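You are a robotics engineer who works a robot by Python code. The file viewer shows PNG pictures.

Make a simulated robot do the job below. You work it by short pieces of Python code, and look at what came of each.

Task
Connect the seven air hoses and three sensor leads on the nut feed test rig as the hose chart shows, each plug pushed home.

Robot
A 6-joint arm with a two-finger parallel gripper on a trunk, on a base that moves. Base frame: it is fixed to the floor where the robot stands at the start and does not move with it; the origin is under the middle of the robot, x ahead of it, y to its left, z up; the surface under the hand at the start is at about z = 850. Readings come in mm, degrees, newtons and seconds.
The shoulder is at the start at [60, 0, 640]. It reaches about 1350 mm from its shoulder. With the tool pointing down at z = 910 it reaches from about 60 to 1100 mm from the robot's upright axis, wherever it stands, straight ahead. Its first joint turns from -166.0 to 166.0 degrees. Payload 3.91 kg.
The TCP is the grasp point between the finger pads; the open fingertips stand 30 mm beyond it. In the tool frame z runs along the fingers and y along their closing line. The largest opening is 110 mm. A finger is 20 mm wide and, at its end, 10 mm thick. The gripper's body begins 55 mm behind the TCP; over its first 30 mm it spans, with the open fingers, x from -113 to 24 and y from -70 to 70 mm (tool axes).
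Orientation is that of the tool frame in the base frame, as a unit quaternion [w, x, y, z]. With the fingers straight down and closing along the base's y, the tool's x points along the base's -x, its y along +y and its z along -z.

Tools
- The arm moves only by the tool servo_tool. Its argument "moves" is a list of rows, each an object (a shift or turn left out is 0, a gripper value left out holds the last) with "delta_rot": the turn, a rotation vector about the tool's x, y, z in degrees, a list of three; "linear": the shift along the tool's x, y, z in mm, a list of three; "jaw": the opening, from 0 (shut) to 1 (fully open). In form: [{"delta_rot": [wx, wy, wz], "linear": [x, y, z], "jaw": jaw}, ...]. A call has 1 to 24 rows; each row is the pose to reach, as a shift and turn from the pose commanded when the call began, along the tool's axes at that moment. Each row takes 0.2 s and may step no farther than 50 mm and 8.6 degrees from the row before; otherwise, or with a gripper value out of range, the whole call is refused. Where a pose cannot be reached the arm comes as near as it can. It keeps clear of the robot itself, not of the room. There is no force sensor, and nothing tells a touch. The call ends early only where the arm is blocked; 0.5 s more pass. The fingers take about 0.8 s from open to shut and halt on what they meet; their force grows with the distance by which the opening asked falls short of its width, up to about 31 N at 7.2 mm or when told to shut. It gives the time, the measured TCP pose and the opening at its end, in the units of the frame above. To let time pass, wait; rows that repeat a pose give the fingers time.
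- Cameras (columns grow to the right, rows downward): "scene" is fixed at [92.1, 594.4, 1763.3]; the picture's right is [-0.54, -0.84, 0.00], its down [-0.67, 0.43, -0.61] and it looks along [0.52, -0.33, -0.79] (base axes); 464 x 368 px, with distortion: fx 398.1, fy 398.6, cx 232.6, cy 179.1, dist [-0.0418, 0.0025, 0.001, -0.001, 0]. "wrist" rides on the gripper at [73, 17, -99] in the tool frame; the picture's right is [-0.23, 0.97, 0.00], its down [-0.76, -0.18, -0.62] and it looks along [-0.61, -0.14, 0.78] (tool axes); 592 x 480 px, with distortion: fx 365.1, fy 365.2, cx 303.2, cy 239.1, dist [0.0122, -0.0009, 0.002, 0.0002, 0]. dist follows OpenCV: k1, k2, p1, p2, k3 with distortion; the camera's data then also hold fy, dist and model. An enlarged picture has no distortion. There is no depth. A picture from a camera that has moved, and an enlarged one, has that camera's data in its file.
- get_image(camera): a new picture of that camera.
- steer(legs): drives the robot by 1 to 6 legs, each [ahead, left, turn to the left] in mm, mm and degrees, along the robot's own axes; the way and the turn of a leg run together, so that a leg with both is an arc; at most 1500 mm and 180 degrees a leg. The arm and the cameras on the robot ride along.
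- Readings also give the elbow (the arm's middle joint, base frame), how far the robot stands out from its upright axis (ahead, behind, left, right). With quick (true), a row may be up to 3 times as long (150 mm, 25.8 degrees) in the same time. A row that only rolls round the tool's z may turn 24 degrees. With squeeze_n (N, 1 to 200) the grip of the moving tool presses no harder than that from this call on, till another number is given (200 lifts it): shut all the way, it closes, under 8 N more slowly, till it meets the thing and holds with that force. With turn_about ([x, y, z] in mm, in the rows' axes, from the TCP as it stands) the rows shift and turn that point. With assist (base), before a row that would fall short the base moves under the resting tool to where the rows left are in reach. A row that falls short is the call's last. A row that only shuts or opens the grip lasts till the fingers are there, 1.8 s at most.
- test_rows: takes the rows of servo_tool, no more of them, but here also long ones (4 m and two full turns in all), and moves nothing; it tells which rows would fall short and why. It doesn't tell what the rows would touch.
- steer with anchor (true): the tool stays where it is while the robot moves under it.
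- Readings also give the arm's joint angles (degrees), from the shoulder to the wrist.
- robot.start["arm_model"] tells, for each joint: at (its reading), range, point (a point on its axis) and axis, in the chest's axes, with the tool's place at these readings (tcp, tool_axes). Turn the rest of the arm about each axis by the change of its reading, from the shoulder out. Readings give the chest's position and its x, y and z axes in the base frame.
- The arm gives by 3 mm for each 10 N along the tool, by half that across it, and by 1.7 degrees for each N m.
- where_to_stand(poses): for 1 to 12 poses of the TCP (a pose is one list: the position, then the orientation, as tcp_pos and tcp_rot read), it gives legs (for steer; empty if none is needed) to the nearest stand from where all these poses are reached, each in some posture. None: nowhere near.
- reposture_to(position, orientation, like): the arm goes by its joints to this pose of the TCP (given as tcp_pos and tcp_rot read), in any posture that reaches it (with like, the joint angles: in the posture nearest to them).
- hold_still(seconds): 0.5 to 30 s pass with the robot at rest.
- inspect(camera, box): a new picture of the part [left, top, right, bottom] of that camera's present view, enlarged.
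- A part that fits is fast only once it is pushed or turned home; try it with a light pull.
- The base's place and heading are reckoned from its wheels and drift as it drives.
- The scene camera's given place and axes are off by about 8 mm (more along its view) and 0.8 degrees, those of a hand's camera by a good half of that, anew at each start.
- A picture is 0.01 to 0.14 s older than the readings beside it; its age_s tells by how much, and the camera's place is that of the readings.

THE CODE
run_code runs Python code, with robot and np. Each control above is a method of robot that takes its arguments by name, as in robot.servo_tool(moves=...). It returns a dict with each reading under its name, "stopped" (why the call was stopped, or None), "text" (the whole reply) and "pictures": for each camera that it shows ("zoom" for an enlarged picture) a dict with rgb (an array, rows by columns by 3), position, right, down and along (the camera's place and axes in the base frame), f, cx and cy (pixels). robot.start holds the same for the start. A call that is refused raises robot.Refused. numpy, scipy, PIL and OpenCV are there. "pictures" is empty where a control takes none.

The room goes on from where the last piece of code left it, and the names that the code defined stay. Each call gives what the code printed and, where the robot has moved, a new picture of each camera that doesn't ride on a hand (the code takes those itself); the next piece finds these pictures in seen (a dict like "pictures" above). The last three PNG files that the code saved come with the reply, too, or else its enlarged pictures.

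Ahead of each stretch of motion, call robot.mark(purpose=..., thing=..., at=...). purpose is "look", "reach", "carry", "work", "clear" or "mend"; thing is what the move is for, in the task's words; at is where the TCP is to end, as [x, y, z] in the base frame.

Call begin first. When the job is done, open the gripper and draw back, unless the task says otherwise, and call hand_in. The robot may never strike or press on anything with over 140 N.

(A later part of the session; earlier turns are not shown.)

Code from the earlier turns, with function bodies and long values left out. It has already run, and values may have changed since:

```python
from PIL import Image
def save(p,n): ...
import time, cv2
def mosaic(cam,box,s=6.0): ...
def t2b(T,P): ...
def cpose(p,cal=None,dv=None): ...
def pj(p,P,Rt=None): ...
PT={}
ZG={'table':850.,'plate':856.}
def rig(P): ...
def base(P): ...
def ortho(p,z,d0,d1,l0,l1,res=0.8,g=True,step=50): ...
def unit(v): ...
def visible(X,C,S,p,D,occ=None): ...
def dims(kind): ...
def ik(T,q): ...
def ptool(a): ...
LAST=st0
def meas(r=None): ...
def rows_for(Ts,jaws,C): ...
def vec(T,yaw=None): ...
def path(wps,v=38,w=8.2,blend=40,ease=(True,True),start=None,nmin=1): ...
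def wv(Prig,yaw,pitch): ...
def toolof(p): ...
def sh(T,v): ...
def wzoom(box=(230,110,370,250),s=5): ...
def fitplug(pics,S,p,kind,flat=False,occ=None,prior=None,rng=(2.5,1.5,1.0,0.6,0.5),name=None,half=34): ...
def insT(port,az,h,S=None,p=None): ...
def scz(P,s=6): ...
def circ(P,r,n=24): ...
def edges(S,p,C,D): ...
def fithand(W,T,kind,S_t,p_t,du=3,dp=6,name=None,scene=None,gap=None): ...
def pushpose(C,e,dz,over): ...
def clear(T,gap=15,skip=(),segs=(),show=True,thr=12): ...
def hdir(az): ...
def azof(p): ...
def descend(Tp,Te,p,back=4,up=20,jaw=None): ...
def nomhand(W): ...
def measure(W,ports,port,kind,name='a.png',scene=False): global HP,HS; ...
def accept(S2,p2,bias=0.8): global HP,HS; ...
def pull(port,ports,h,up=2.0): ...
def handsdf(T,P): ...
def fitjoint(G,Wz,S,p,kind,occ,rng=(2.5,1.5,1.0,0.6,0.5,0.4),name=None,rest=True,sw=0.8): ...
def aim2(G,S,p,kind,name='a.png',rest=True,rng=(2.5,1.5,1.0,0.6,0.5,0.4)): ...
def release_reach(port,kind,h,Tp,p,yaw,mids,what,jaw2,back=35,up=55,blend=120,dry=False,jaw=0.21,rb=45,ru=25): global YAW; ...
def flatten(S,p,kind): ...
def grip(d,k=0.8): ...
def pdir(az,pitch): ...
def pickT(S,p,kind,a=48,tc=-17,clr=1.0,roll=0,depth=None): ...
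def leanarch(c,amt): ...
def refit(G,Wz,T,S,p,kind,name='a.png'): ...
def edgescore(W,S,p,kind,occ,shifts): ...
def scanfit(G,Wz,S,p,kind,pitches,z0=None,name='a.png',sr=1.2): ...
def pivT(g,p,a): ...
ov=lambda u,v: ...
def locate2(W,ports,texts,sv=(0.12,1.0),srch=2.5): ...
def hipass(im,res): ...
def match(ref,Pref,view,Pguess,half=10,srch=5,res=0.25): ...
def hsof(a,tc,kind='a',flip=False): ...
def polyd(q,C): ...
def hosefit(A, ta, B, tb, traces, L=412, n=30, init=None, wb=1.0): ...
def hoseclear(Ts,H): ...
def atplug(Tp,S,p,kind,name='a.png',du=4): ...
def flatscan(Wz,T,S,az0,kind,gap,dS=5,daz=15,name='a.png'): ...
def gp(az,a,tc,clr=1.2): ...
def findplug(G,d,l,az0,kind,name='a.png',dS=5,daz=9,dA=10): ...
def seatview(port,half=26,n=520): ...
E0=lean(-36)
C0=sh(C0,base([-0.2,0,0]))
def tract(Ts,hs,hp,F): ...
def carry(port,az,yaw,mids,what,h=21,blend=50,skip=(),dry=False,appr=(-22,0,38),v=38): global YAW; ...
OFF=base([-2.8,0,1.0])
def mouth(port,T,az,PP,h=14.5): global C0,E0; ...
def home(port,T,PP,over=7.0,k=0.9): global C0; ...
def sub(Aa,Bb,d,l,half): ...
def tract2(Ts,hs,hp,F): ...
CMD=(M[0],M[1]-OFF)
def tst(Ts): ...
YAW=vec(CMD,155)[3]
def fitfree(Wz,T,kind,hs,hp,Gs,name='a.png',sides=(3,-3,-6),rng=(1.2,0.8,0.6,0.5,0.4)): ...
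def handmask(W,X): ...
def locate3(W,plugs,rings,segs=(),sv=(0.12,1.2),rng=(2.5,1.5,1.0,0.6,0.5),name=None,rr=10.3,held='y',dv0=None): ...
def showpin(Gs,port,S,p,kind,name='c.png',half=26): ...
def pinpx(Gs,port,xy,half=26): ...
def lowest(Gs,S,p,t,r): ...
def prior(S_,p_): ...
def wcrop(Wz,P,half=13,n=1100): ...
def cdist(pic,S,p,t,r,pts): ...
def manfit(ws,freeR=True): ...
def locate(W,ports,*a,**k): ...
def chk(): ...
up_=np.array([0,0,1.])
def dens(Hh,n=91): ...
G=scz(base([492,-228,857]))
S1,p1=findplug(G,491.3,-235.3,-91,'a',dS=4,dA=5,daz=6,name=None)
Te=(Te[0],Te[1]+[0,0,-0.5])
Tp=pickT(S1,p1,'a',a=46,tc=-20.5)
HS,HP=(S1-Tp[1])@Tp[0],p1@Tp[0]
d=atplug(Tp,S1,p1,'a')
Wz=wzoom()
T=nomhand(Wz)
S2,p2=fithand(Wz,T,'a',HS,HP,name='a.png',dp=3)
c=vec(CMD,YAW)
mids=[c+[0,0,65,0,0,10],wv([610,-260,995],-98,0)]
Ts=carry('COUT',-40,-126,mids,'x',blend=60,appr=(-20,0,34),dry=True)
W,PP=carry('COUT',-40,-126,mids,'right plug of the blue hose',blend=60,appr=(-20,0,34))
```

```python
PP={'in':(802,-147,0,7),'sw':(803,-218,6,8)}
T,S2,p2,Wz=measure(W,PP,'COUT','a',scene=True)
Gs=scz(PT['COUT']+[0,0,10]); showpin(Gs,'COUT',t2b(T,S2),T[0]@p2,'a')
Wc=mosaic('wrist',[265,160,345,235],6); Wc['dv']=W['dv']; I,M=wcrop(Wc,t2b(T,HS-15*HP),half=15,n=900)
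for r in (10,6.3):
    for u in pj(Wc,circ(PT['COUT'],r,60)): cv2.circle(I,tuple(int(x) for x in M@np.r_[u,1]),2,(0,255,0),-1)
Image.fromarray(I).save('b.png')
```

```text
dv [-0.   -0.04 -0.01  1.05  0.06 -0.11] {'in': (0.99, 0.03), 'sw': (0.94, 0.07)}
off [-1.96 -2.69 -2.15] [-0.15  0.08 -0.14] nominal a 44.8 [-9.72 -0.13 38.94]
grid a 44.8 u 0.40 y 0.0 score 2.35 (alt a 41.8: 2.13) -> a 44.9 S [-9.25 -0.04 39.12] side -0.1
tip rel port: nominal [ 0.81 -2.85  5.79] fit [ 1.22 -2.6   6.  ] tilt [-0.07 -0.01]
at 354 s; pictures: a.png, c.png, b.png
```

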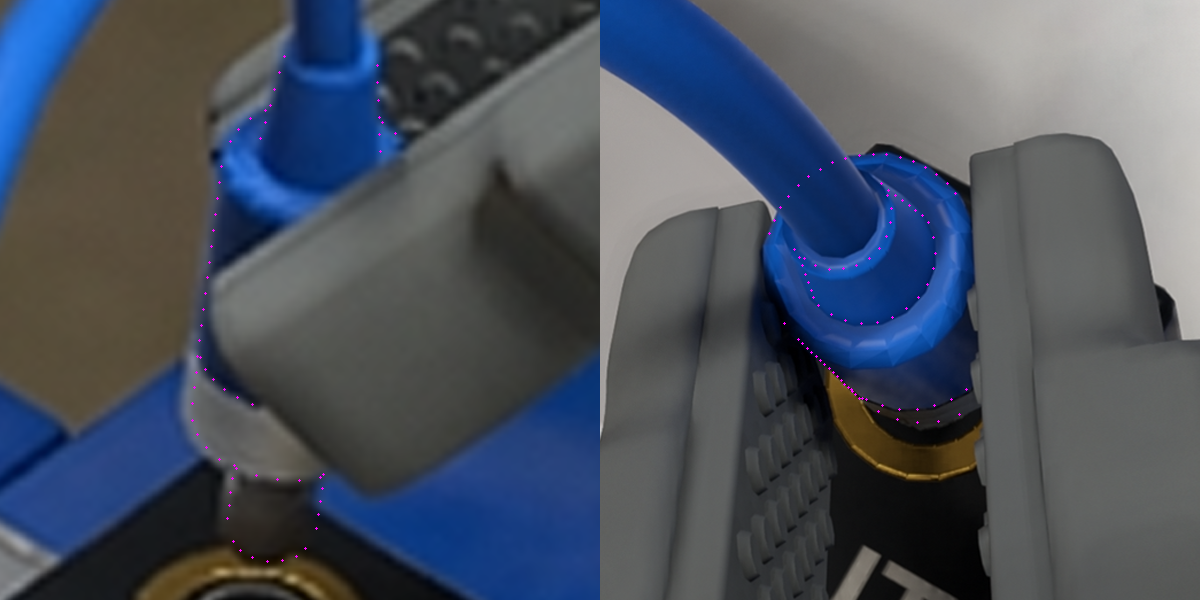

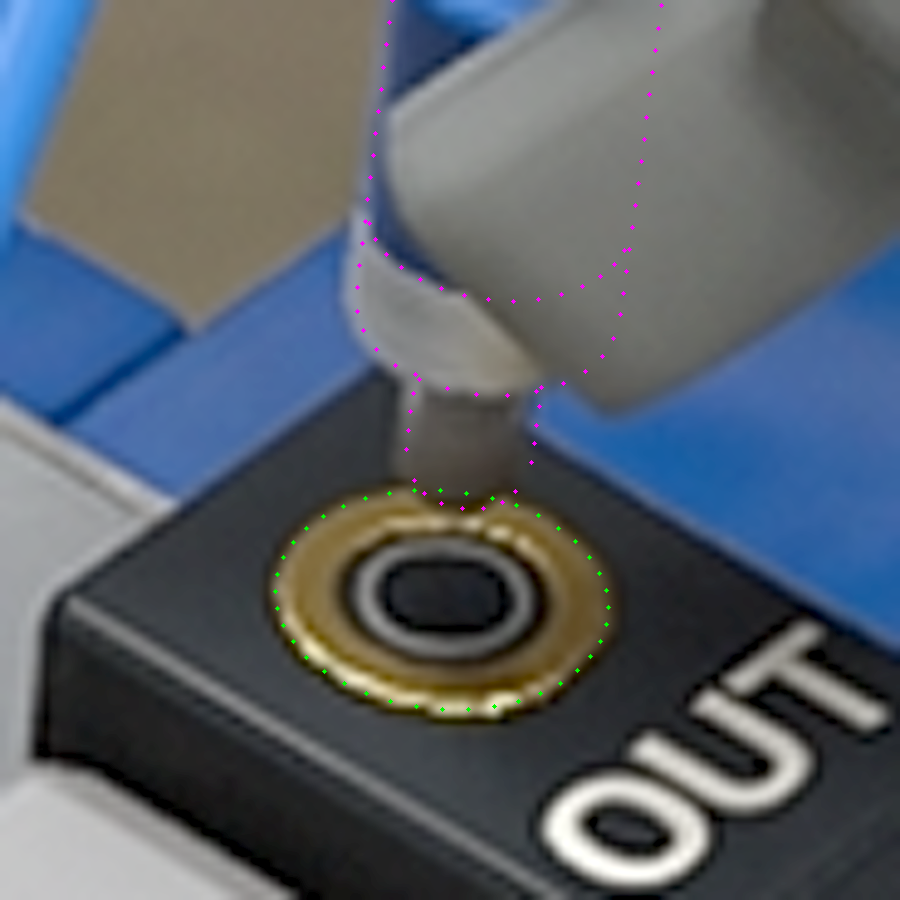

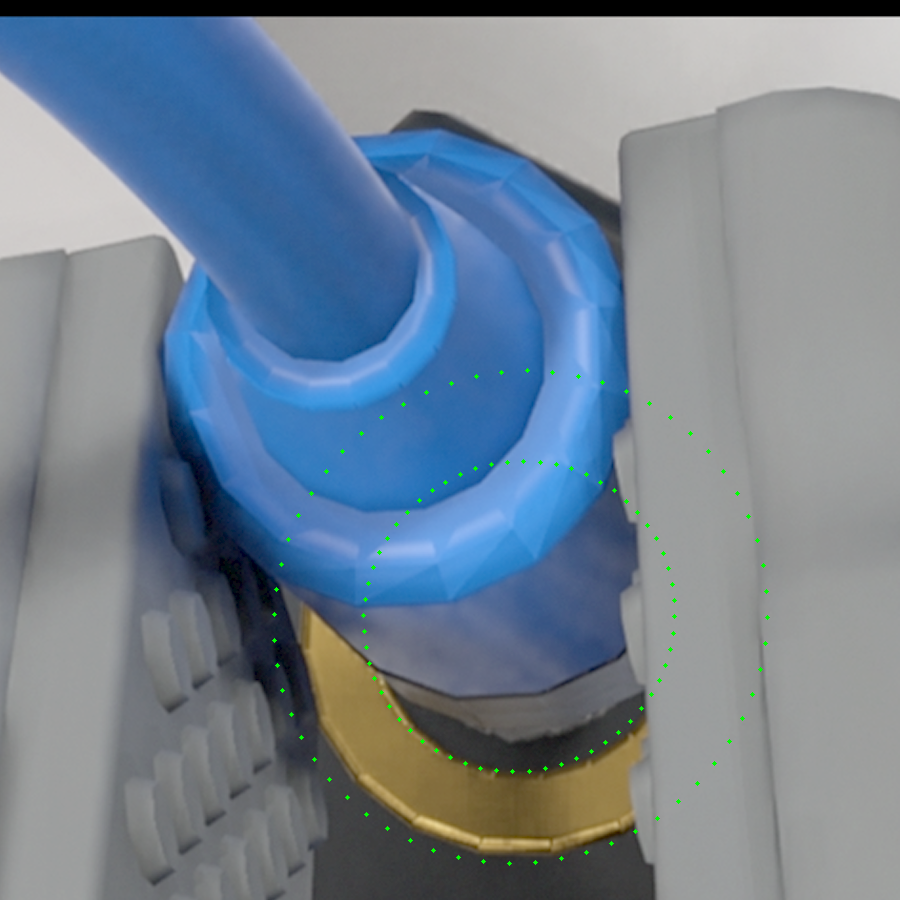

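```python
a_=np.degrees(np.arctan2(p2[2],-p2[0]))+0.7; HP=ptool(a_); HS=S2-25*p2+25*HP
W,T,h=mouth('COUT',T,-40,PP)
Gs=scz(PT['COUT']+[0,0,10]); showpin(Gs,'COUT',t2b(T,HS),T[0]@HP,'a')
```

```text
{('fing', 'clamp'): 4.5}
t 354.5 tcp [ 806.23 -301.3   946.3 ] err [-1.56 -1.59 -2.58] [-0.06  0.13 -0.28] gap 13.2 q [16.9 15.  90.7 46.7 65.2 92.4]
dv [-0.02 -0.06 -0.03  1.93 -0.56 -0.26] {'in': (0.99, 0.06), 'sw': (0.95, 0.1)}
  h [-0.17  0.19 13.87] defl [-2.23 -2.54 -2.85] [-0.04 -0.06 -0.22]
tip [-0.14  0.21  1.87]
at 355 s; pictures: scene, w.png, c.png
```

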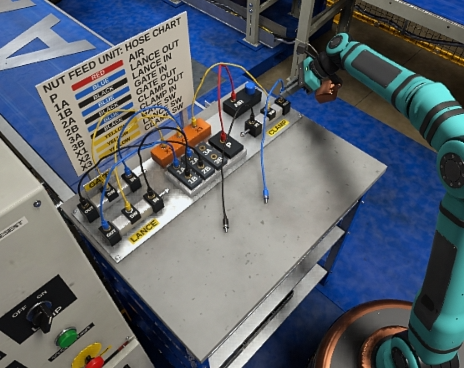

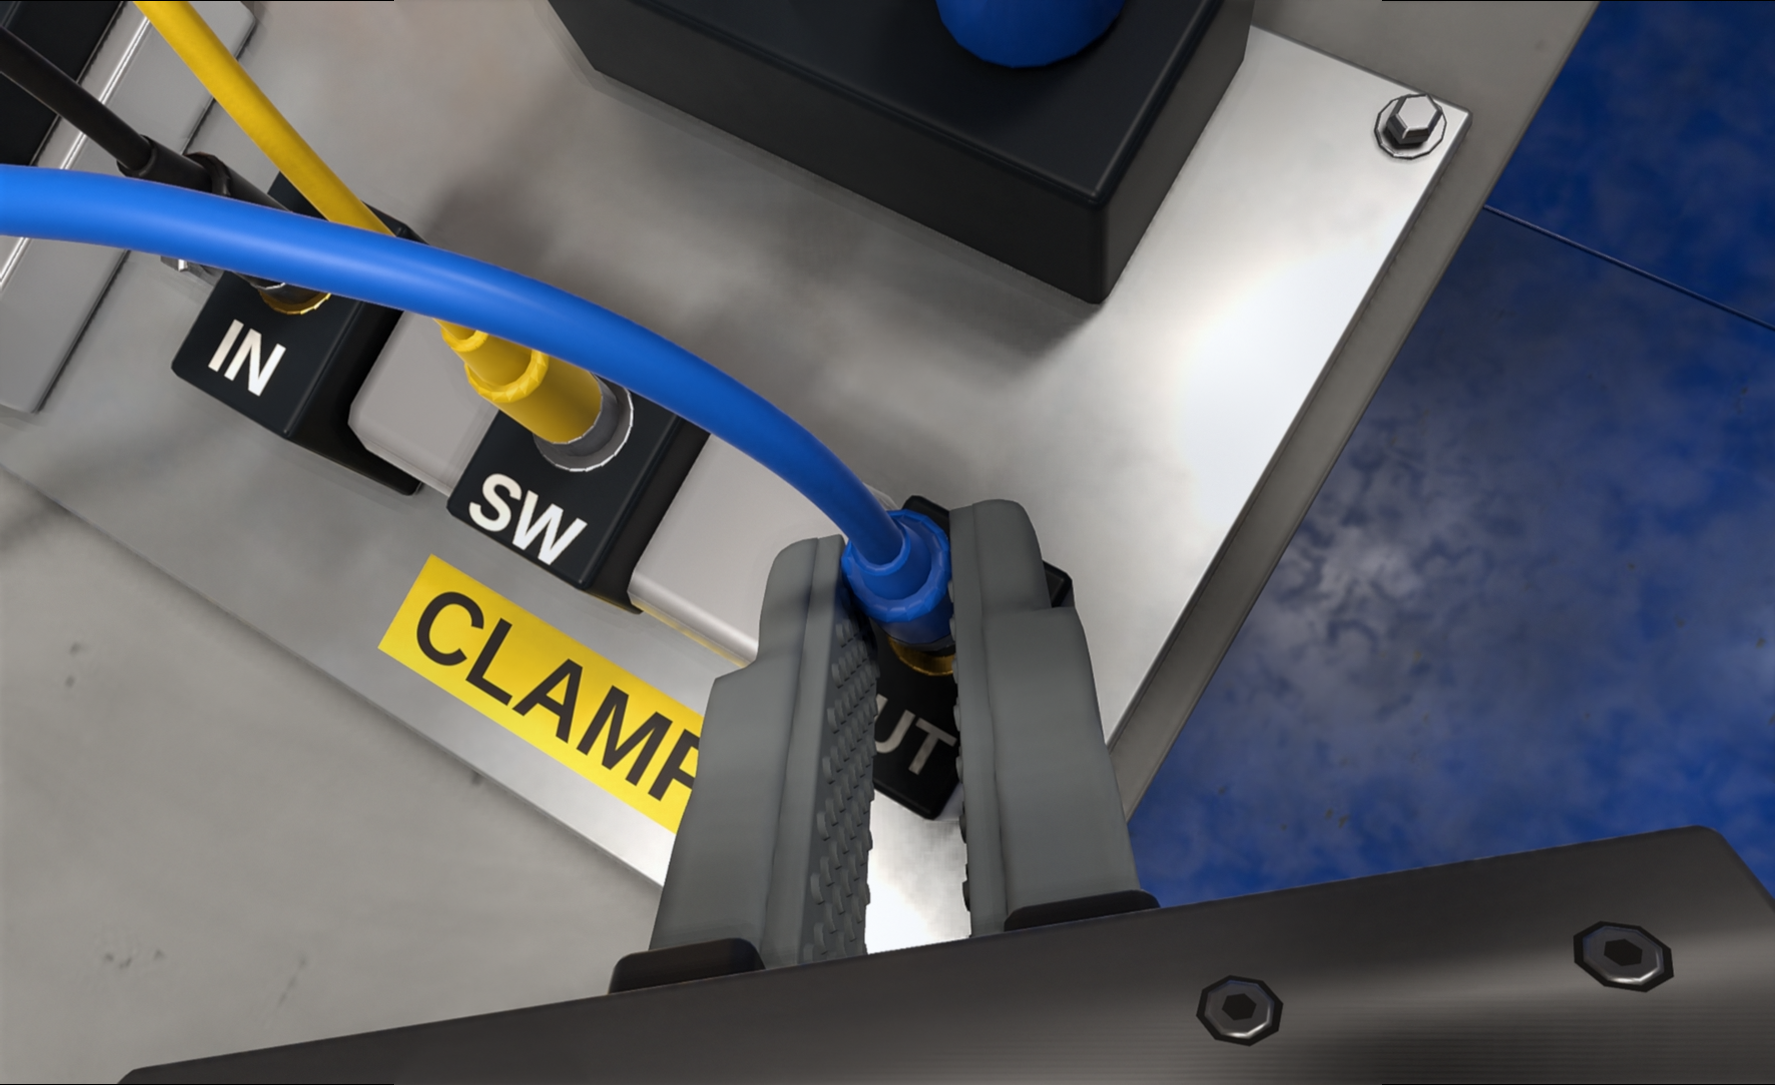

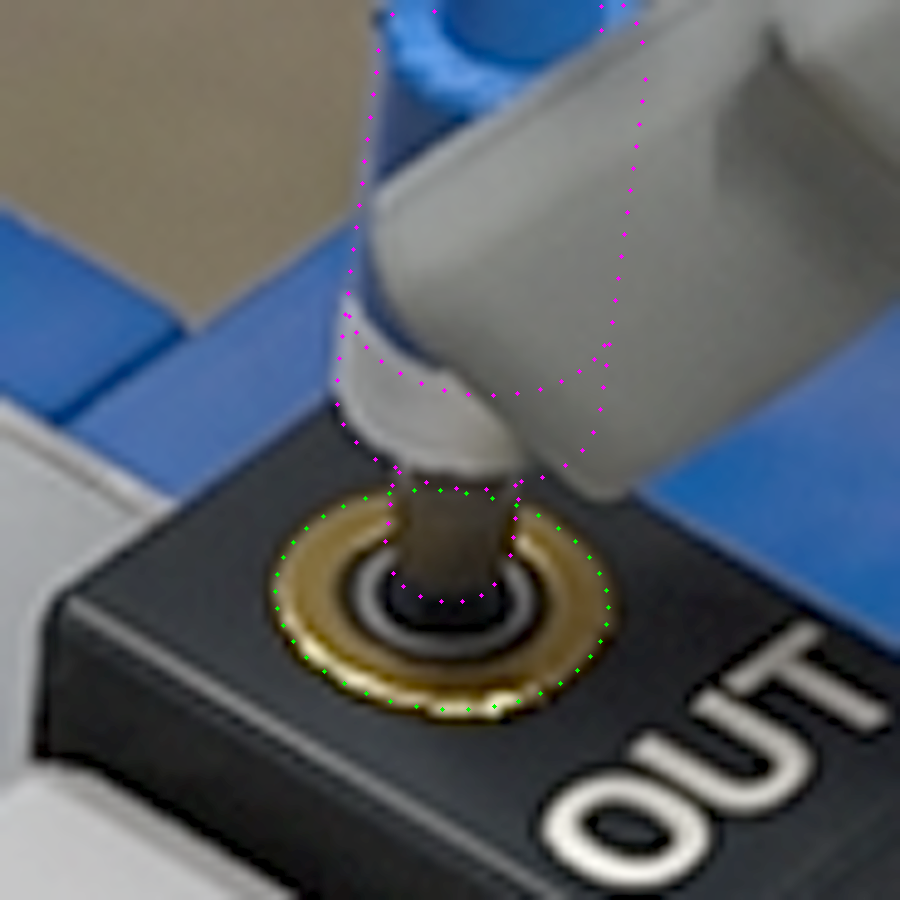

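```python
W,T,h=home('COUT',T,PP,over=7.8); chk()
Gs=scz(PT['COUT']+[0,0,10]); showpin(Gs,'COUT',t2b(T,HS),T[0]@HP,'a')
```

```text
t 356.4 tcp [ 807.23 -301.85  930.9 ] err [-2.41 -3.39  3.69] [ 0.29 -0.1  -0.17] gap 13.2 q [16.9 15.6 91.7 47.4 64.4 91. ]
dv [ 0.01 -0.04 -0.04  1.26 -0.3  -0.  ] {'in': (0.98, 0.07), 'sw': (0.95, 0.07)}
  h [ 0.13 -0.27 -0.31] defl [-3.75 -4.35  4.61] [ 0.14 -0.27  0.03]
at 357 s; pictures: scene, w.png, c.png
```

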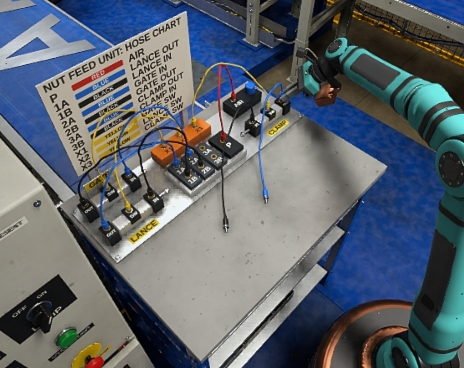

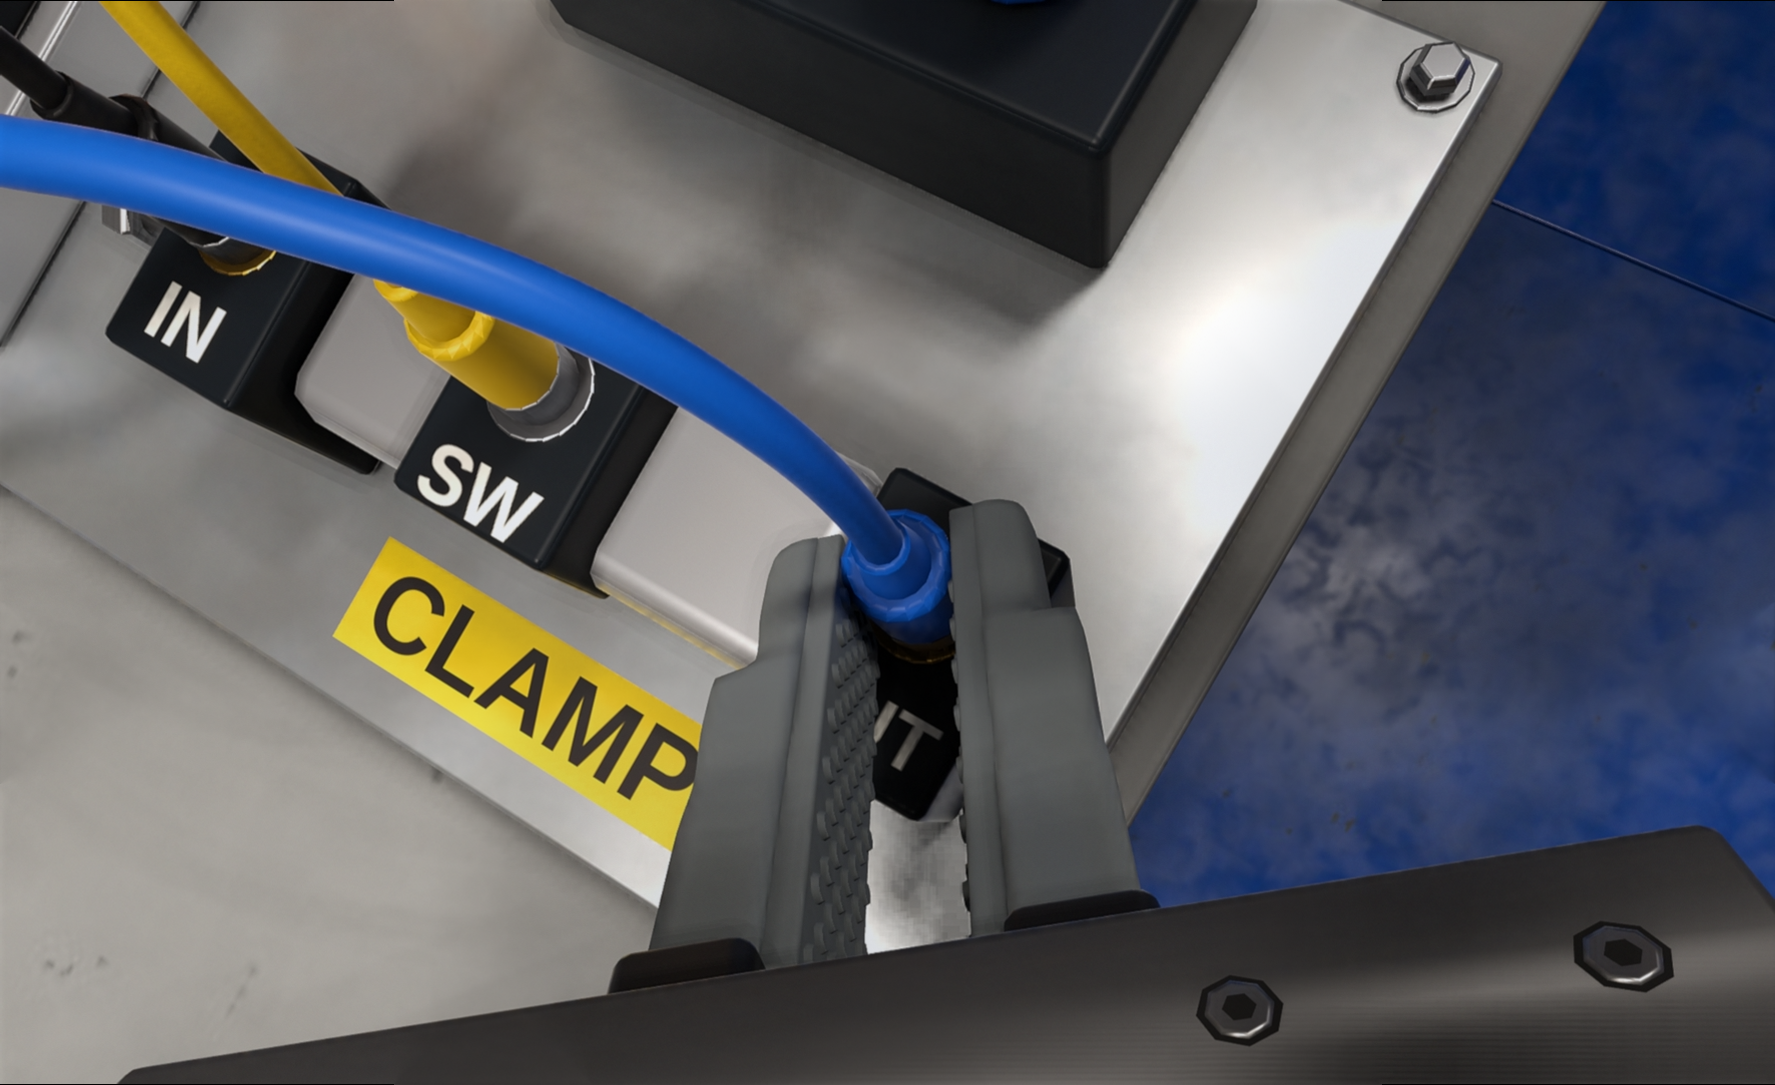

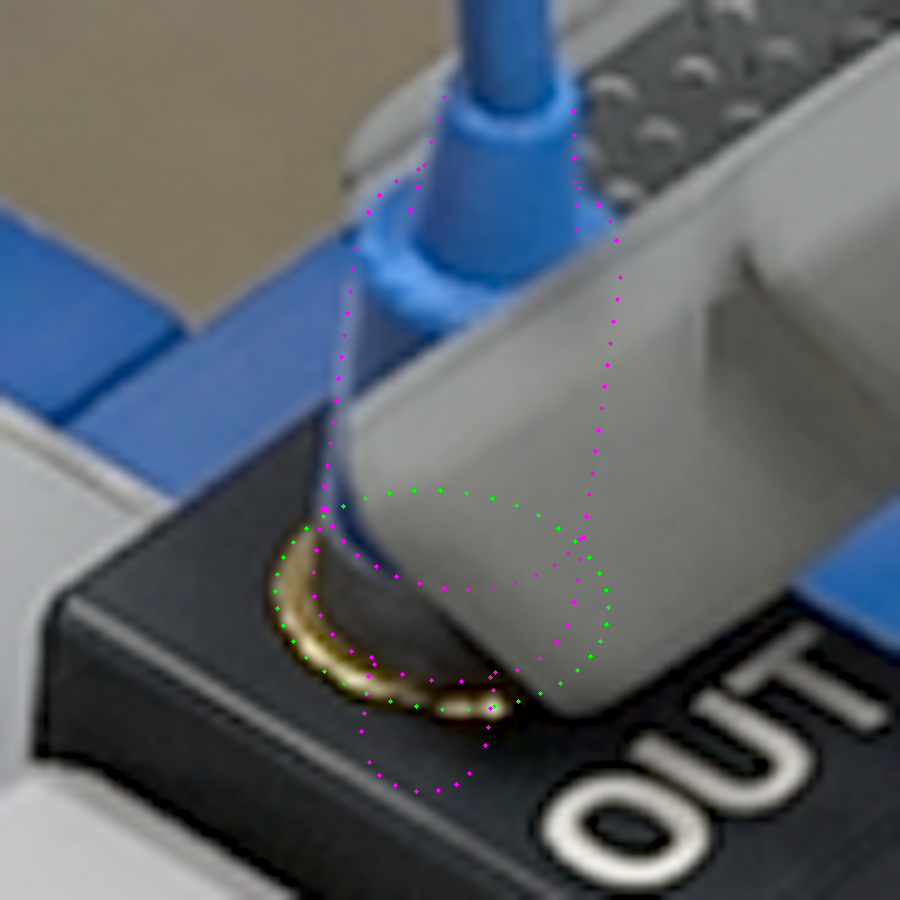

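```python
W,T,h2=pull('COUT',PP,h[2]); chk()
MB=mosaic('scene',[200,70,320,240],6); save(MB,'b.png'); print(MB['rgb'].shape)
o_=ortho(MB,857,540,720,-80,220,res=0.25,step=25); Image.fromarray(o_).save('a.png')
```

```text
t 357.3 tcp [ 807.45 -301.8   931.  ] err [-0.16 -1.64 -5.7 ] [0.4  0.14 0.04] gap 13.2 q [16.9 15.5 91.6 47.  64.7 91.4]
dv [-0.04 -0.05 -0.01  1.28 -0.29 -0.63] {'in': (0.99, 0.05), 'sw': (0.95, 0.06)}
  h [ 0.16 -0.56  0.07] defl [-1.44 -2.89 -4.37] [0.01 0.13 0.11]
(1030, 724, 3)
at 358 s; pictures: scene, w.png, b.png, a.png
```

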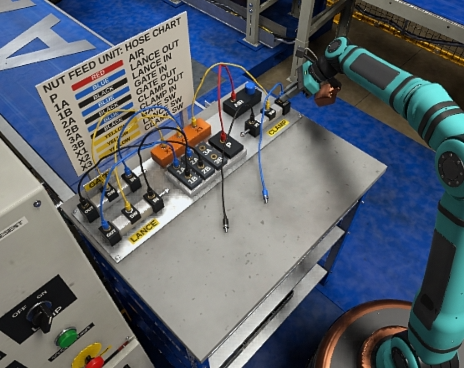

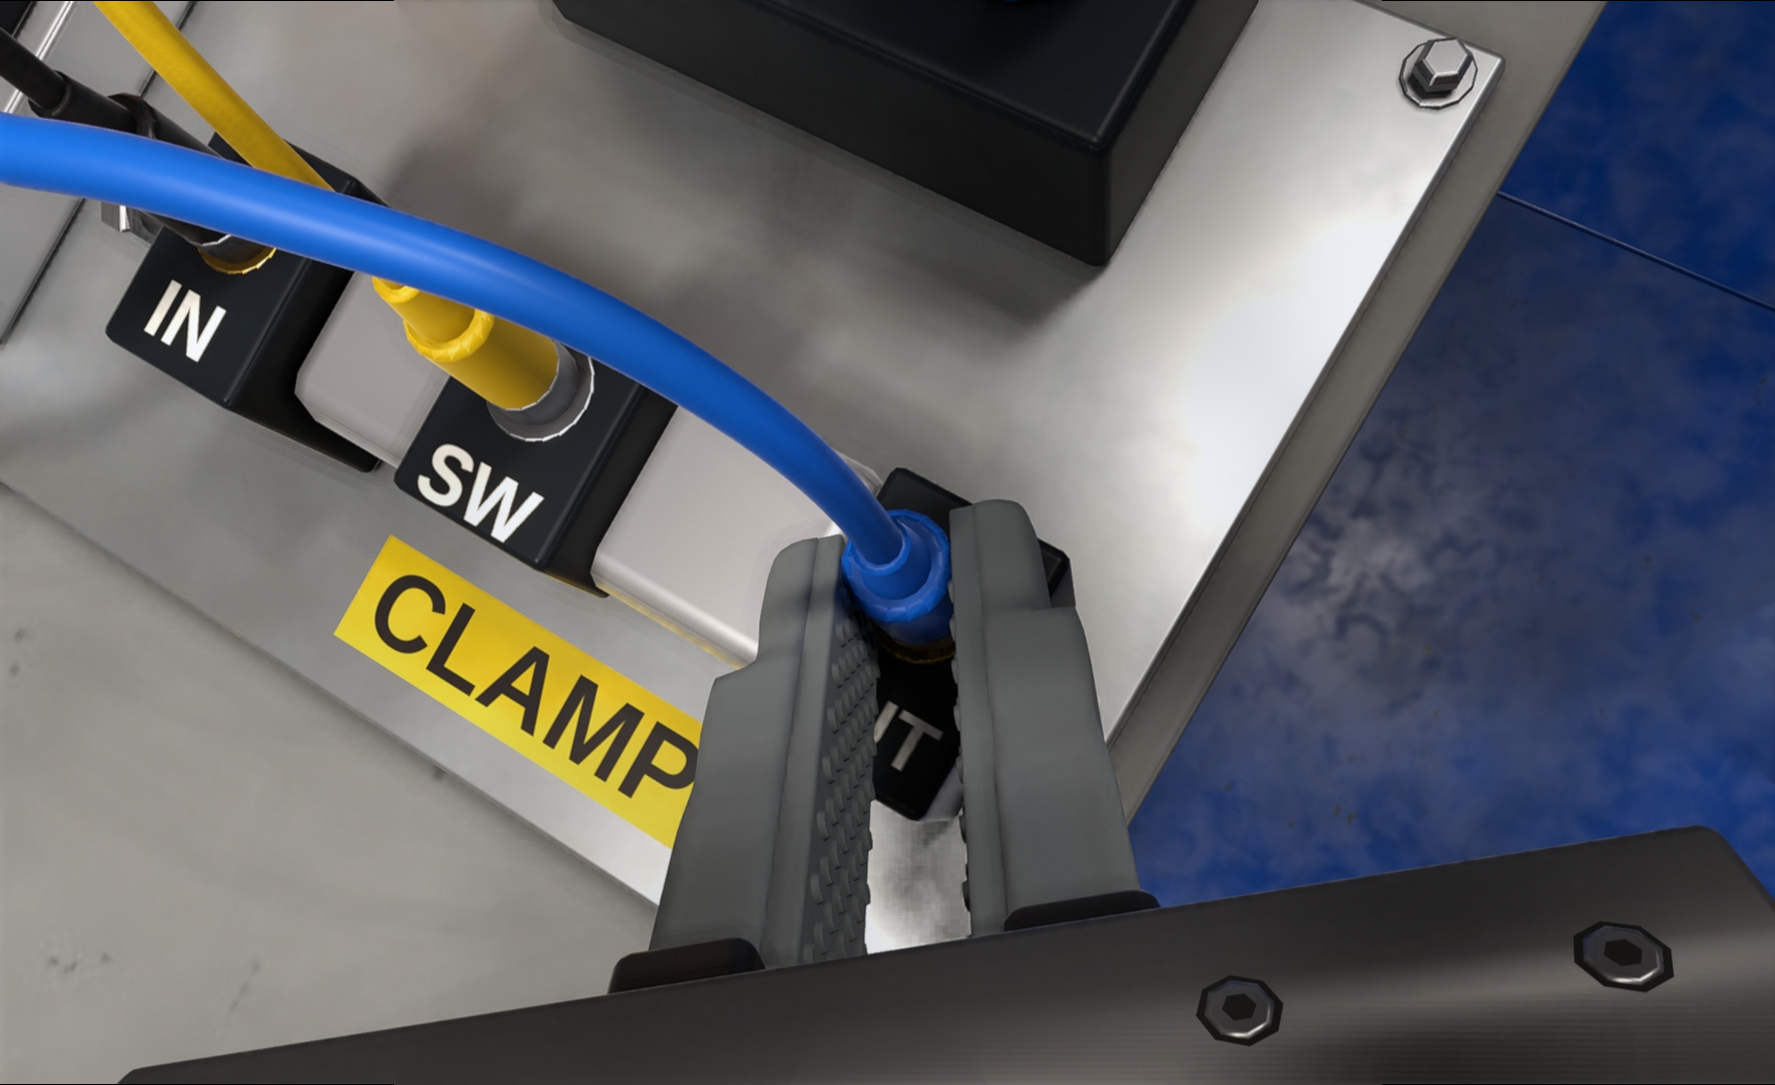

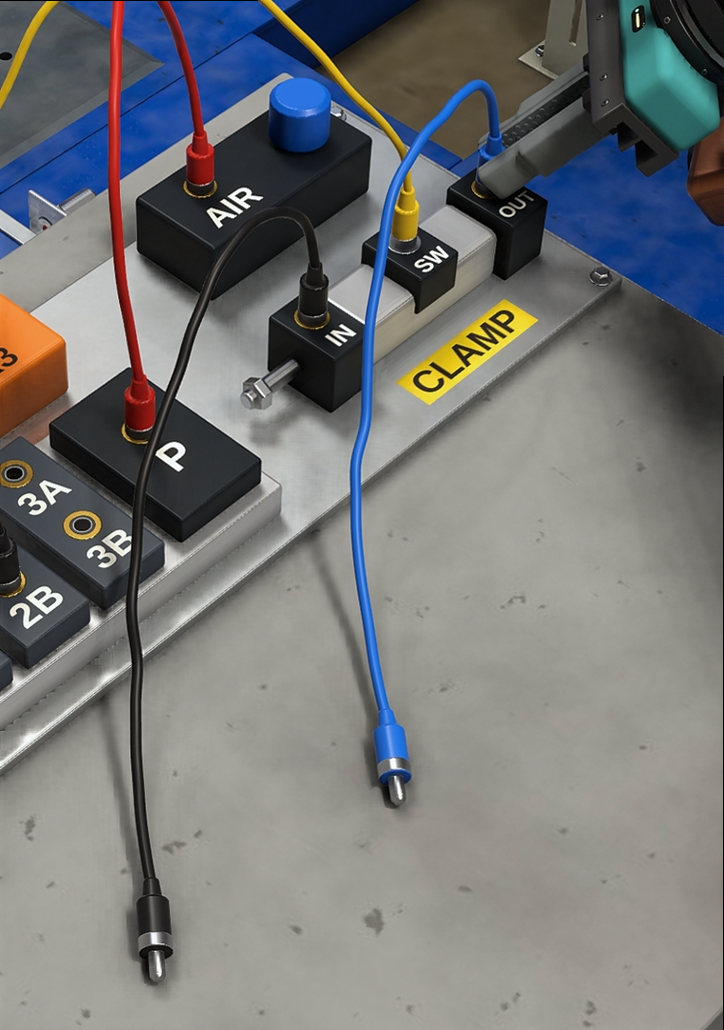

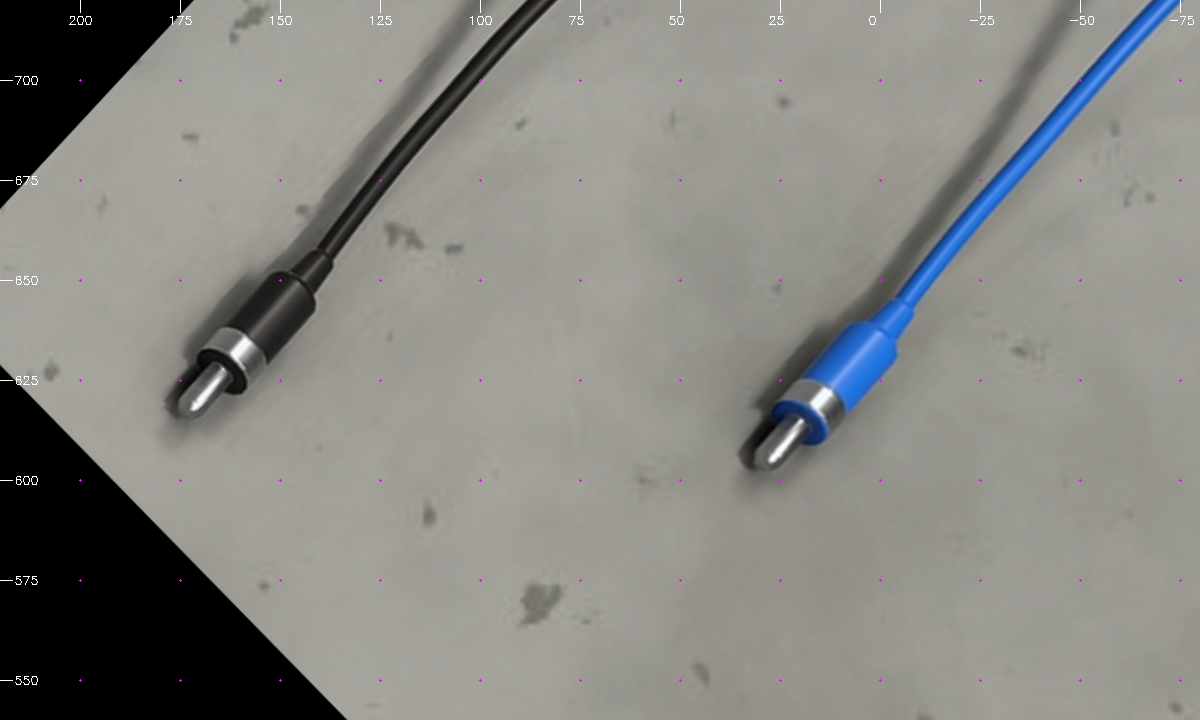

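```python
def restprior(kind):
    rb=dims(kind)['rb']
    return lambda S_,p_: [(S_[2]-rb*np.sqrt(1-p_[2]**2)-ZG['table'])/0.05]
G=scz(base([620,14,857])); Gk=scz(base([632,158,857]))
for pit in (-5,-12):
    S1,p1,_=fitplug([G],base([614.5,20,857]),pdir(41,pit),'a',prior=restprior('a'),rng=(2,1.2,0.8,0.6,0.5)); print(rig(S1),azof(p1),np.degrees(np.arcsin(p1[2])))
t1=_
for pit in (-5,-12):
    Sk,pk,t2=fitplug([Gk],base([627,164.5,857]),pdir(40,pit),'a',prior=restprior('a'),rng=(2,1.2,0.8,0.6,0.5)); print(rig(Sk),azof(pk),np.degrees(np.arcsin(pk[2])))
Image.fromarray(np.hstack([t1,t2])).save('a.png')
Wf=robot.get_image(camera='wrist')['pictures']['wrist']; Wf['cam']='wrist'
H=hosefit(PT['COUT']+[0,0,36],up_,S1-36*p1,-p1,[(MB,[(493,120),(488,90),(475,85),(450,108),(420,140),(398,180),(385,235),(373,310),(367,380),(364,430),(355,470),(356,520),(363,590),(373,650),(385,705)]),(W,[(860,525),(800,460),(700,385),(600,320),(450,255),(300,210),(150,172),(10,150)])])
HK=hosefit(PT['CIN']+[0,0,36],up_,Sk-36*pk,-pk,[(MB,[(314,258),(308,228),(290,213),(265,216),(235,240),(208,288),(185,350),(165,410),(145,465),(137,530),(131,600),(136,670),(136,740),(141,810),(150,875)])])
print(rig(H).round()[::2]); print(rig(HK).round()[::2])
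```

```text
[614.21  20.72 857.03] 42.06797804903494 -3.570851857565415
[614.19  20.75 857.03] 42.07288331636846 -3.711712039356961
[626.84 164.91 857.04] 41.993223757314375 -2.280425182276076
[626.85 164.91 857.04] 42.007368338557214 -2.106585417081294
cost 55.8
cost 49.7
[[ 822. -289.  934.]
 [ 823. -282.  960.]
 [ 821. -264.  980.]
 [ 814. -239.  988.]
 [ 808. -212.  987.]
 [ 801. -186.  982.]
 [ 791. -163.  971.]
 [ 777. -142.  958.]
 [ 763. -123.  945.]
 [ 749. -104.  930.]
 [ 735.  -85.  916.]
 [ 720.  -67.  901.]
 [ 703.  -50.  888.]
 [ 683.  -35.  876.]
 [ 662.  -20.  866.]
 [ 641.   -3.  859.]]
[[ 822. -147.  934.]
 [ 823. -141.  960.]
 [ 824. -123.  981.]
 [ 822.  -98.  991.]
 [ 815.  -71.  990.]
 [ 806.  -46.  983.]
 [ 795.  -23.  972.]
 [ 785.   -0.  959.]
 [ 775.   21.  946.]
 [ 762.   41.  931.]
 [ 747.   59.  917.]
 [ 730.   75.  902.]
 [ 712.   91.  888.]
 [ 694.  108.  875.]
 [ 675.  124.  864.]
 [ 654.  141.  858.]]
at 358 s; pictures: a.png
```

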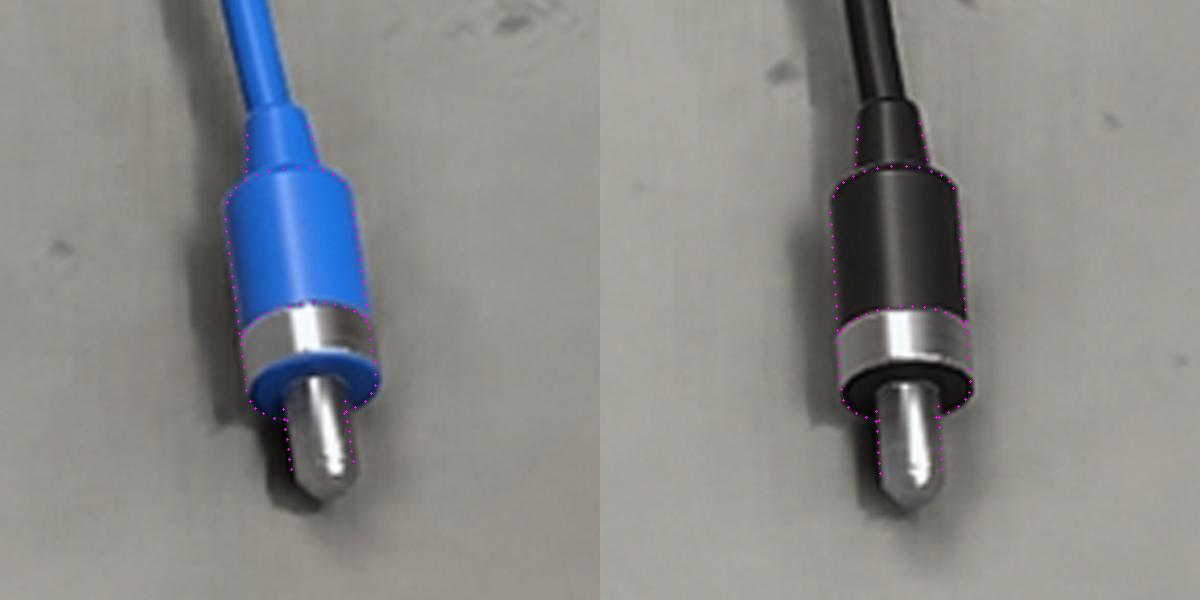

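```python
az1=azof(p1); g=S1-20*p1; pit=np.degrees(np.arcsin(p1[2]))
for a in (40,43,46):
    for daz in (0,4,8):
        ph=pdir(az1+daz,pit); T_=pickT(g+20*ph,ph,'a',a=a,tc=-21,depth=6.8)
        print(a,daz,'own %.0f black %.0f'%(handsdf(T_,H[:-4]).min(),handsdf(T_,HK).min()),vec(T_,150)[3:].round(),end=' '); clear(T_,23,thr=12)
    hs_,hp_=(g+20*ph-T_[1])@T_[0],ph@T_[0]
    for az in (5,10):
        T_=insT('3A',az,-1,hs_,hp_); dd_=handsdf(T_,HK); print('   3A',az,'black %.0f'%dd_.min(),rig(HK[dd_.argmin()]).round(), ik(T_,np.array([-19,10,95,-15,40,-150.])).round())
```

```text
40 0 own 8 black 39 [152.   0. -36.] {('fing', 'table'): 1.5}
40 4 own 18 black 45 [148.   0. -36.] {('fing', 'table'): 1.5}
40 8 own 27 black 52 [144.   0. -36.] {('fing', 'table'): 1.5}
   3A 5 black 4 [775.  21. 946.] [ -20.    5.  108.  -26.   20. -148.]
   3A 10 black 1 [738.  67. 909.] [ -22.    5.  107.  -36.   23. -134.]
43 0 own 4 black 30 [152.   0. -39.] {('fing', 'table'): 1.5}
43 4 own 15 black 37 [148.   0. -39.] {('fing', 'table'): 1.5}
43 8 own 24 black 45 [144.   0. -39.] {('fing', 'table'): 1.5}
   3A 5 black 6 [790. -11. 966.] [ -20.    5.  106.  -21.   24. -153.]
   3A 10 black -0 [738.  67. 909.] [ -21.    5.  106.  -30.   26. -141.]
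46 0 own 5 black 22 [152.   0. -42.] {('fing', 'table'): 1.5}
46 4 own 14 black 29 [148.   0. -42.] {('fing', 'table'): 1.5}
46 8 own 24 black 38 [144.   0. -42.] {('fing', 'table'): 1.5}
   3A 5 black 5 [747.  59. 917.] [ -20.    6.  105.  -17.   27. -157.]
   3A 10 black 1 [738.  67. 909.] [ -21.    6.  104.  -25.   29. -146.]
at 358 s; pictures: none, as the robot has not moved
```

```python
def tst2(Ts):
    rows=rows_for(Ts,[None]*len(Ts),CMD); prev=np.zeros(3)
    for r in rows:
        v=np.array(r['delta_rot']); n=np.linalg.norm(v)
        if n>1e-6:
            alt=v/n*(n-360)
            if np.linalg.norm(alt-prev)<np.linalg.norm(v-prev): v=alt
        r['delta_rot']=[float(x) for x in v]; prev=v
    return robot.test_rows(moves=rows)['text']
def rrpath(h,Tp,p,yaw,mids,back,up,blend):
    pre=vec(Tp,yaw); pre[:3]+=-back*p+[0,0,up]-OFF
    Cz=pushpose(C0,E0,-h,0); b=-Cz[0][:,2]; y0=vec(Cz,YAW); w1=y0.copy(); w1[:3]+=b*45+[0,0,25]
    return path([w1]+list(mids)+[pre],start=y0,blend=[25]+[blend]*len(mids))[0]
ph=pdir(az1+4,pit); Tp=pickT(g+20*ph,ph,'a',a=45,tc=-21,depth=6.8)
mids=[wv([700,-290,1045],-80,22),wv([600,-170,1060],35,0),wv([600,-50,1010],125,-26)]
release_reach('COUT','a',h2[2],Tp,ph,148,mids,'x',0.21,back=5,up=45,dry=True,blend=100)
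Ts=rrpath(h2[2],Tp,ph,148,mids,5,45,100); print(tst2(Ts[1::2]+[Ts[-1],sh(Tp,-OFF+[0,0,20]),sh(Tp,-OFF)]))
print([round(handsdf(T_,H[1:-4]).min()) for T_ in Ts]); print([round(handsdf(T_,HK).min()) for T_ in Ts])
```

```text
39 rows {} joint margin [145.  79.  46. 118.  11.  29.] min|J5| 66.0 max step [1. 3. 3. 4. 7. 8.]
arches {}
[[ 801. -306.  951. -126.   -0.   44.]
 [ 758. -311. 1009. -112.   -0.   37.]
 [ 719. -296. 1032.  -90.   -0.   27.]
 [ 690. -277. 1046.  -67.   -0.   20.]
 [ 669. -252. 1050.  -44.    0.   15.]
 [ 648. -228. 1053.  -20.    0.   11.]
 [ 628. -203. 1056.    3.    0.    6.]
 [ 609. -178. 1058.   27.    0.    1.]
 [ 600. -150. 1051.   50.    0.   -4.]
 [ 600. -119. 1039.   73.    0.  -11.]
 [ 600.  -88. 1026.   96.    0.  -18.]
 [ 603.  -57. 1008.  119.    0.  -25.]
 [ 630.  -21.  954.  140.    0.  -36.]]
every row is in reach
[7, 23, 40, 45, 55, 66, 78, 89, 98, 107, 113, 117, 119, 110, 105, 104, 107, 112, 118, 123, 131, 140, 150, 161, 162, 155, 149, 144, 140, 137, 134, 129, 124, 115, 103, 87, 71, 40, 22]
[121, 138, 147, 153, 161, 164, 165, 166, 167, 169, 170, 173, 175, 176, 178, 170, 157, 147, 144, 145, 151, 156, 157, 160, 165, 170, 178, 186, 185, 180, 176, 173, 170, 156, 138, 115, 88, 66, 53]
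at 358 s; pictures: scene
```

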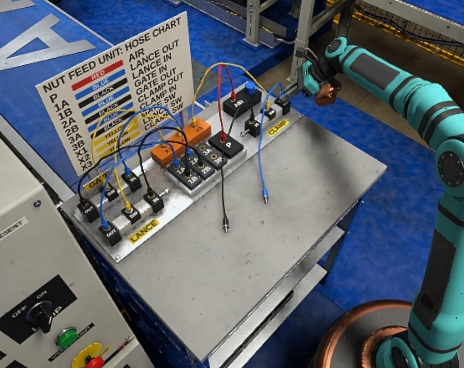

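```python
mids=[wv([700,-280,1015],-80,22),wv([615,-165,1020],35,0),wv([605,-50,985],125,-26)]
Ts=rrpath(h2[2],Tp,ph,148,mids,5,45,100); t=tst2(Ts[1::2]+[Ts[-1]]); m=min(handsdf(T_,H[1:-4]).min() for T_ in Ts[3:-1]); print(t,m)
if t.startswith('every') and m>20:
    release_reach('COUT','a',h2[2],Tp,ph,148,mids,'free plug of the CLAMP OUT hose',0.21,back=5,up=45,blend=100); chk()
    Te,S2,p2,Wz=aim2(G,S1,p1,'a',rest=True,rng=(3,2.5,1.5,1.0,0.6,0.5,0.4))
```

```text
every row is in reach 38.74773938260157
39 rows {} joint margin [145.  80.  44. 118.  11.  29.] min|J5| 66.0 max step [1. 3. 2. 4. 6. 8.]
arches {}
t 367.6 tcp [643.21  -6.96 922.6 ] err [-1.57 -0.85 -2.47] [0.05 0.3  0.01] gap 23.4 q [  -6.3   10.1   99.    25.   104.  -142.7]
plug [614.15  20.9  857.09] az 41.4 pitch -9.0 cam shift [-0.13 -0.8  -0.92] off [-2.42 -1.25 -0.96]
at 368 s; pictures: scene, w.png, a.png
```

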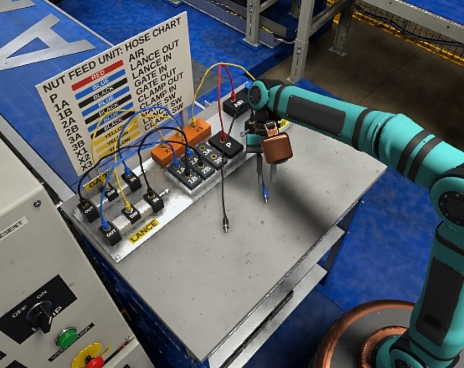

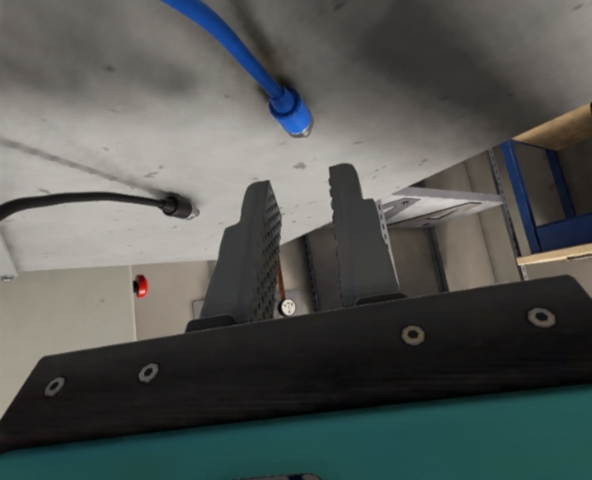

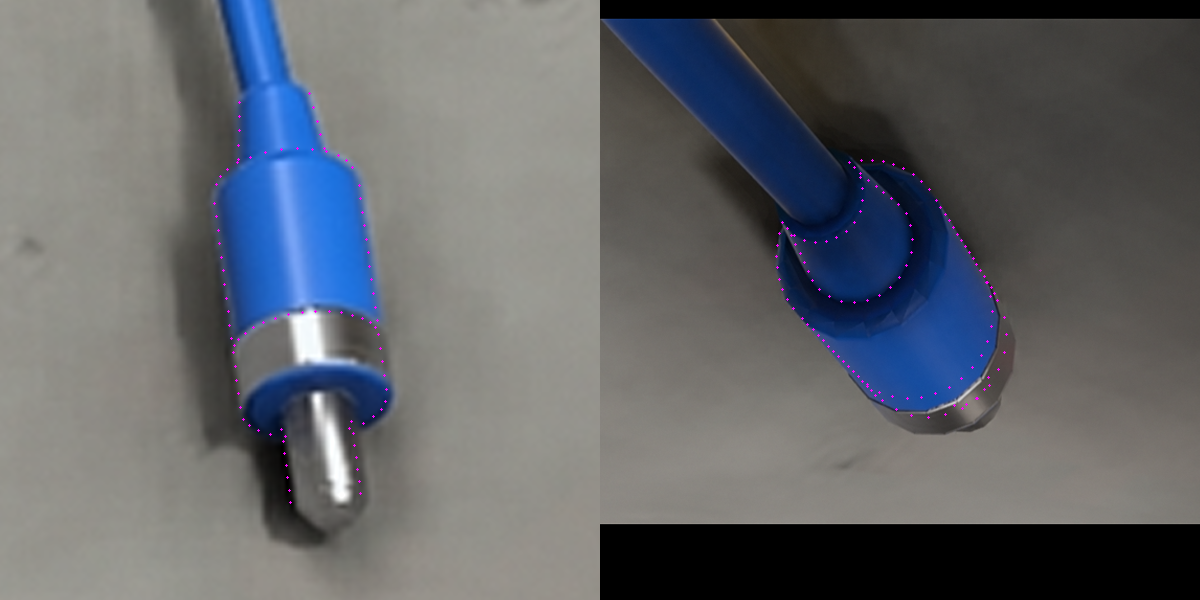

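```python
def escore(Wz,S,p,kind,occ,gxy):
    D=dims(kind); C=cpose(Wz)[1]; E=edges(S,p,C,D); X=np.array([S+e[0]*p+e[1] for e in E]); ok=visible(X,C,S,p,D,occ)
    X=X[ok]; tg=np.array([e[2] for e in E])[ok]; w=np.array([e[3] for e in E])[ok]; q0=pj(Wz,X); tq=pj(Wz,X+0.1*tg)-q0; tq/=np.linalg.norm(tq,axis=1,keepdims=True)
    R,_=cpose(Wz); v=unit(S-C); e1=unit(np.cross(R[:,1],v)); e2=np.cross(v,e1); d1=pj(Wz,X+e1)-q0; d2=pj(Wz,X+e2)-q0; res=[]
    for a in np.arange(-4,4.01,0.2):
        for b in np.arange(-4,4.01,0.2):
            q=(q0+a*d1+b*d2).astype(np.float32)
            A=cv2.remap(gxy[0],q[None,:,0],q[None,:,1],cv2.INTER_LINEAR)[0]; B=cv2.remap(gxy[1],q[None,:,0],q[None,:,1],cv2.INTER_LINEAR)[0]
            res.append(((np.sqrt(np.linalg.norm(-A*tq[:,1:2]+B*tq[:,0:1],axis=1))*w).sum()/w.sum(),a,b))
    sc,a,b=max(res); return sc,-(a*e1+b*e2)
def aim3(G,S,p,kind,name='a.png',pits=(-3,0,3)):
    W=robot.get_image(camera='wrist')['pictures']['wrist']; W['cam']='wrist'; uv=pj(W,S-12*p)
    uv=np.clip(uv,[60,50],[530,430]); Wz=wzoom((uv[0]-59,uv[1]-48,uv[0]+59,uv[1]+48),5)
    Tc=nomhand(Wz); tm=(Tc[1]+meas()[1]+2*(CMD[1]+OFF))/4; dv0=np.concatenate([np.zeros(3),tm-Tc[1]]); Wz['dv']=dv0.copy(); T=toolof(Wz); occ=(T,LAST['finger_gap'])
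    k=Wz['f']/np.linalg.norm(cpose(Wz)[1]-S); im=np.sqrt(cv2.GaussianBlur(Wz['rgb'].astype(np.float32),(0,0),0.15*k)+10); gxy=[cv2.Sobel(im,cv2.CV_32F,1,0)/8*k,cv2.Sobel(im,cv2.CV_32F,0,1)/8*k]
    res=[]
    for dp in pits:
        pp=pdir(azof(p),min(0,np.degrees(np.arcsin(p[2]))+dp)); sc,s_=escore(Wz,S,pp,kind,occ,gxy); res.append((sc,s_,pp)); print('  pitch %.1f score %.2f shift'%(np.degrees(np.arcsin(pp[2])),sc),rig(s_))
    sc,s_,pp=max(res,key=lambda r:r[0]); Wz['dv']=dv0+np.r_[0,0,0,s_]
    S2,p2,dv=fitjoint(G,Wz,S,pp,kind,occ,name=name,rest=True,rng=(0.7,0.5,0.4)); Te=toolof(Wz)
    print('plug',rig(S2),'az %.1f pitch %.1f'%(azof(p2),np.degrees(np.arcsin(p2[2]))),'cam shift',rig(Wz['dv'][3:]-dv0[3:]),'off',rig(Te[1]-CMD[1])); return Te,S2,p2,Wz
G=scz(base([620,14,857])); S1,p1,_=fitplug([G],S1,p1,'a',prior=restprior('a'),rng=(1.2,0.8,0.6,0.5)); print(rig(S1),azof(p1),np.degrees(np.arcsin(p1[2])))
Te,S2,p2,Wz=aim3(G,S1,p1,'a')
```

```text
[614.33  20.8  857.03] 41.661539911519746 -4.468840228768568
  pitch -7.5 score 2.04 shift [ 0.57 -1.16 -2.27]
  pitch -4.5 score 2.25 shift [ 0.66 -1.45 -2.78]
  pitch -1.5 score 1.81 shift [ 0.86 -1.44 -2.99]
plug [614.32  20.65 857.05] az 41.1 pitch -4.4 cam shift [ 0.56 -1.26 -2.91] off [-1.73 -1.71 -2.94]
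at 368 s; pictures: a.png
```

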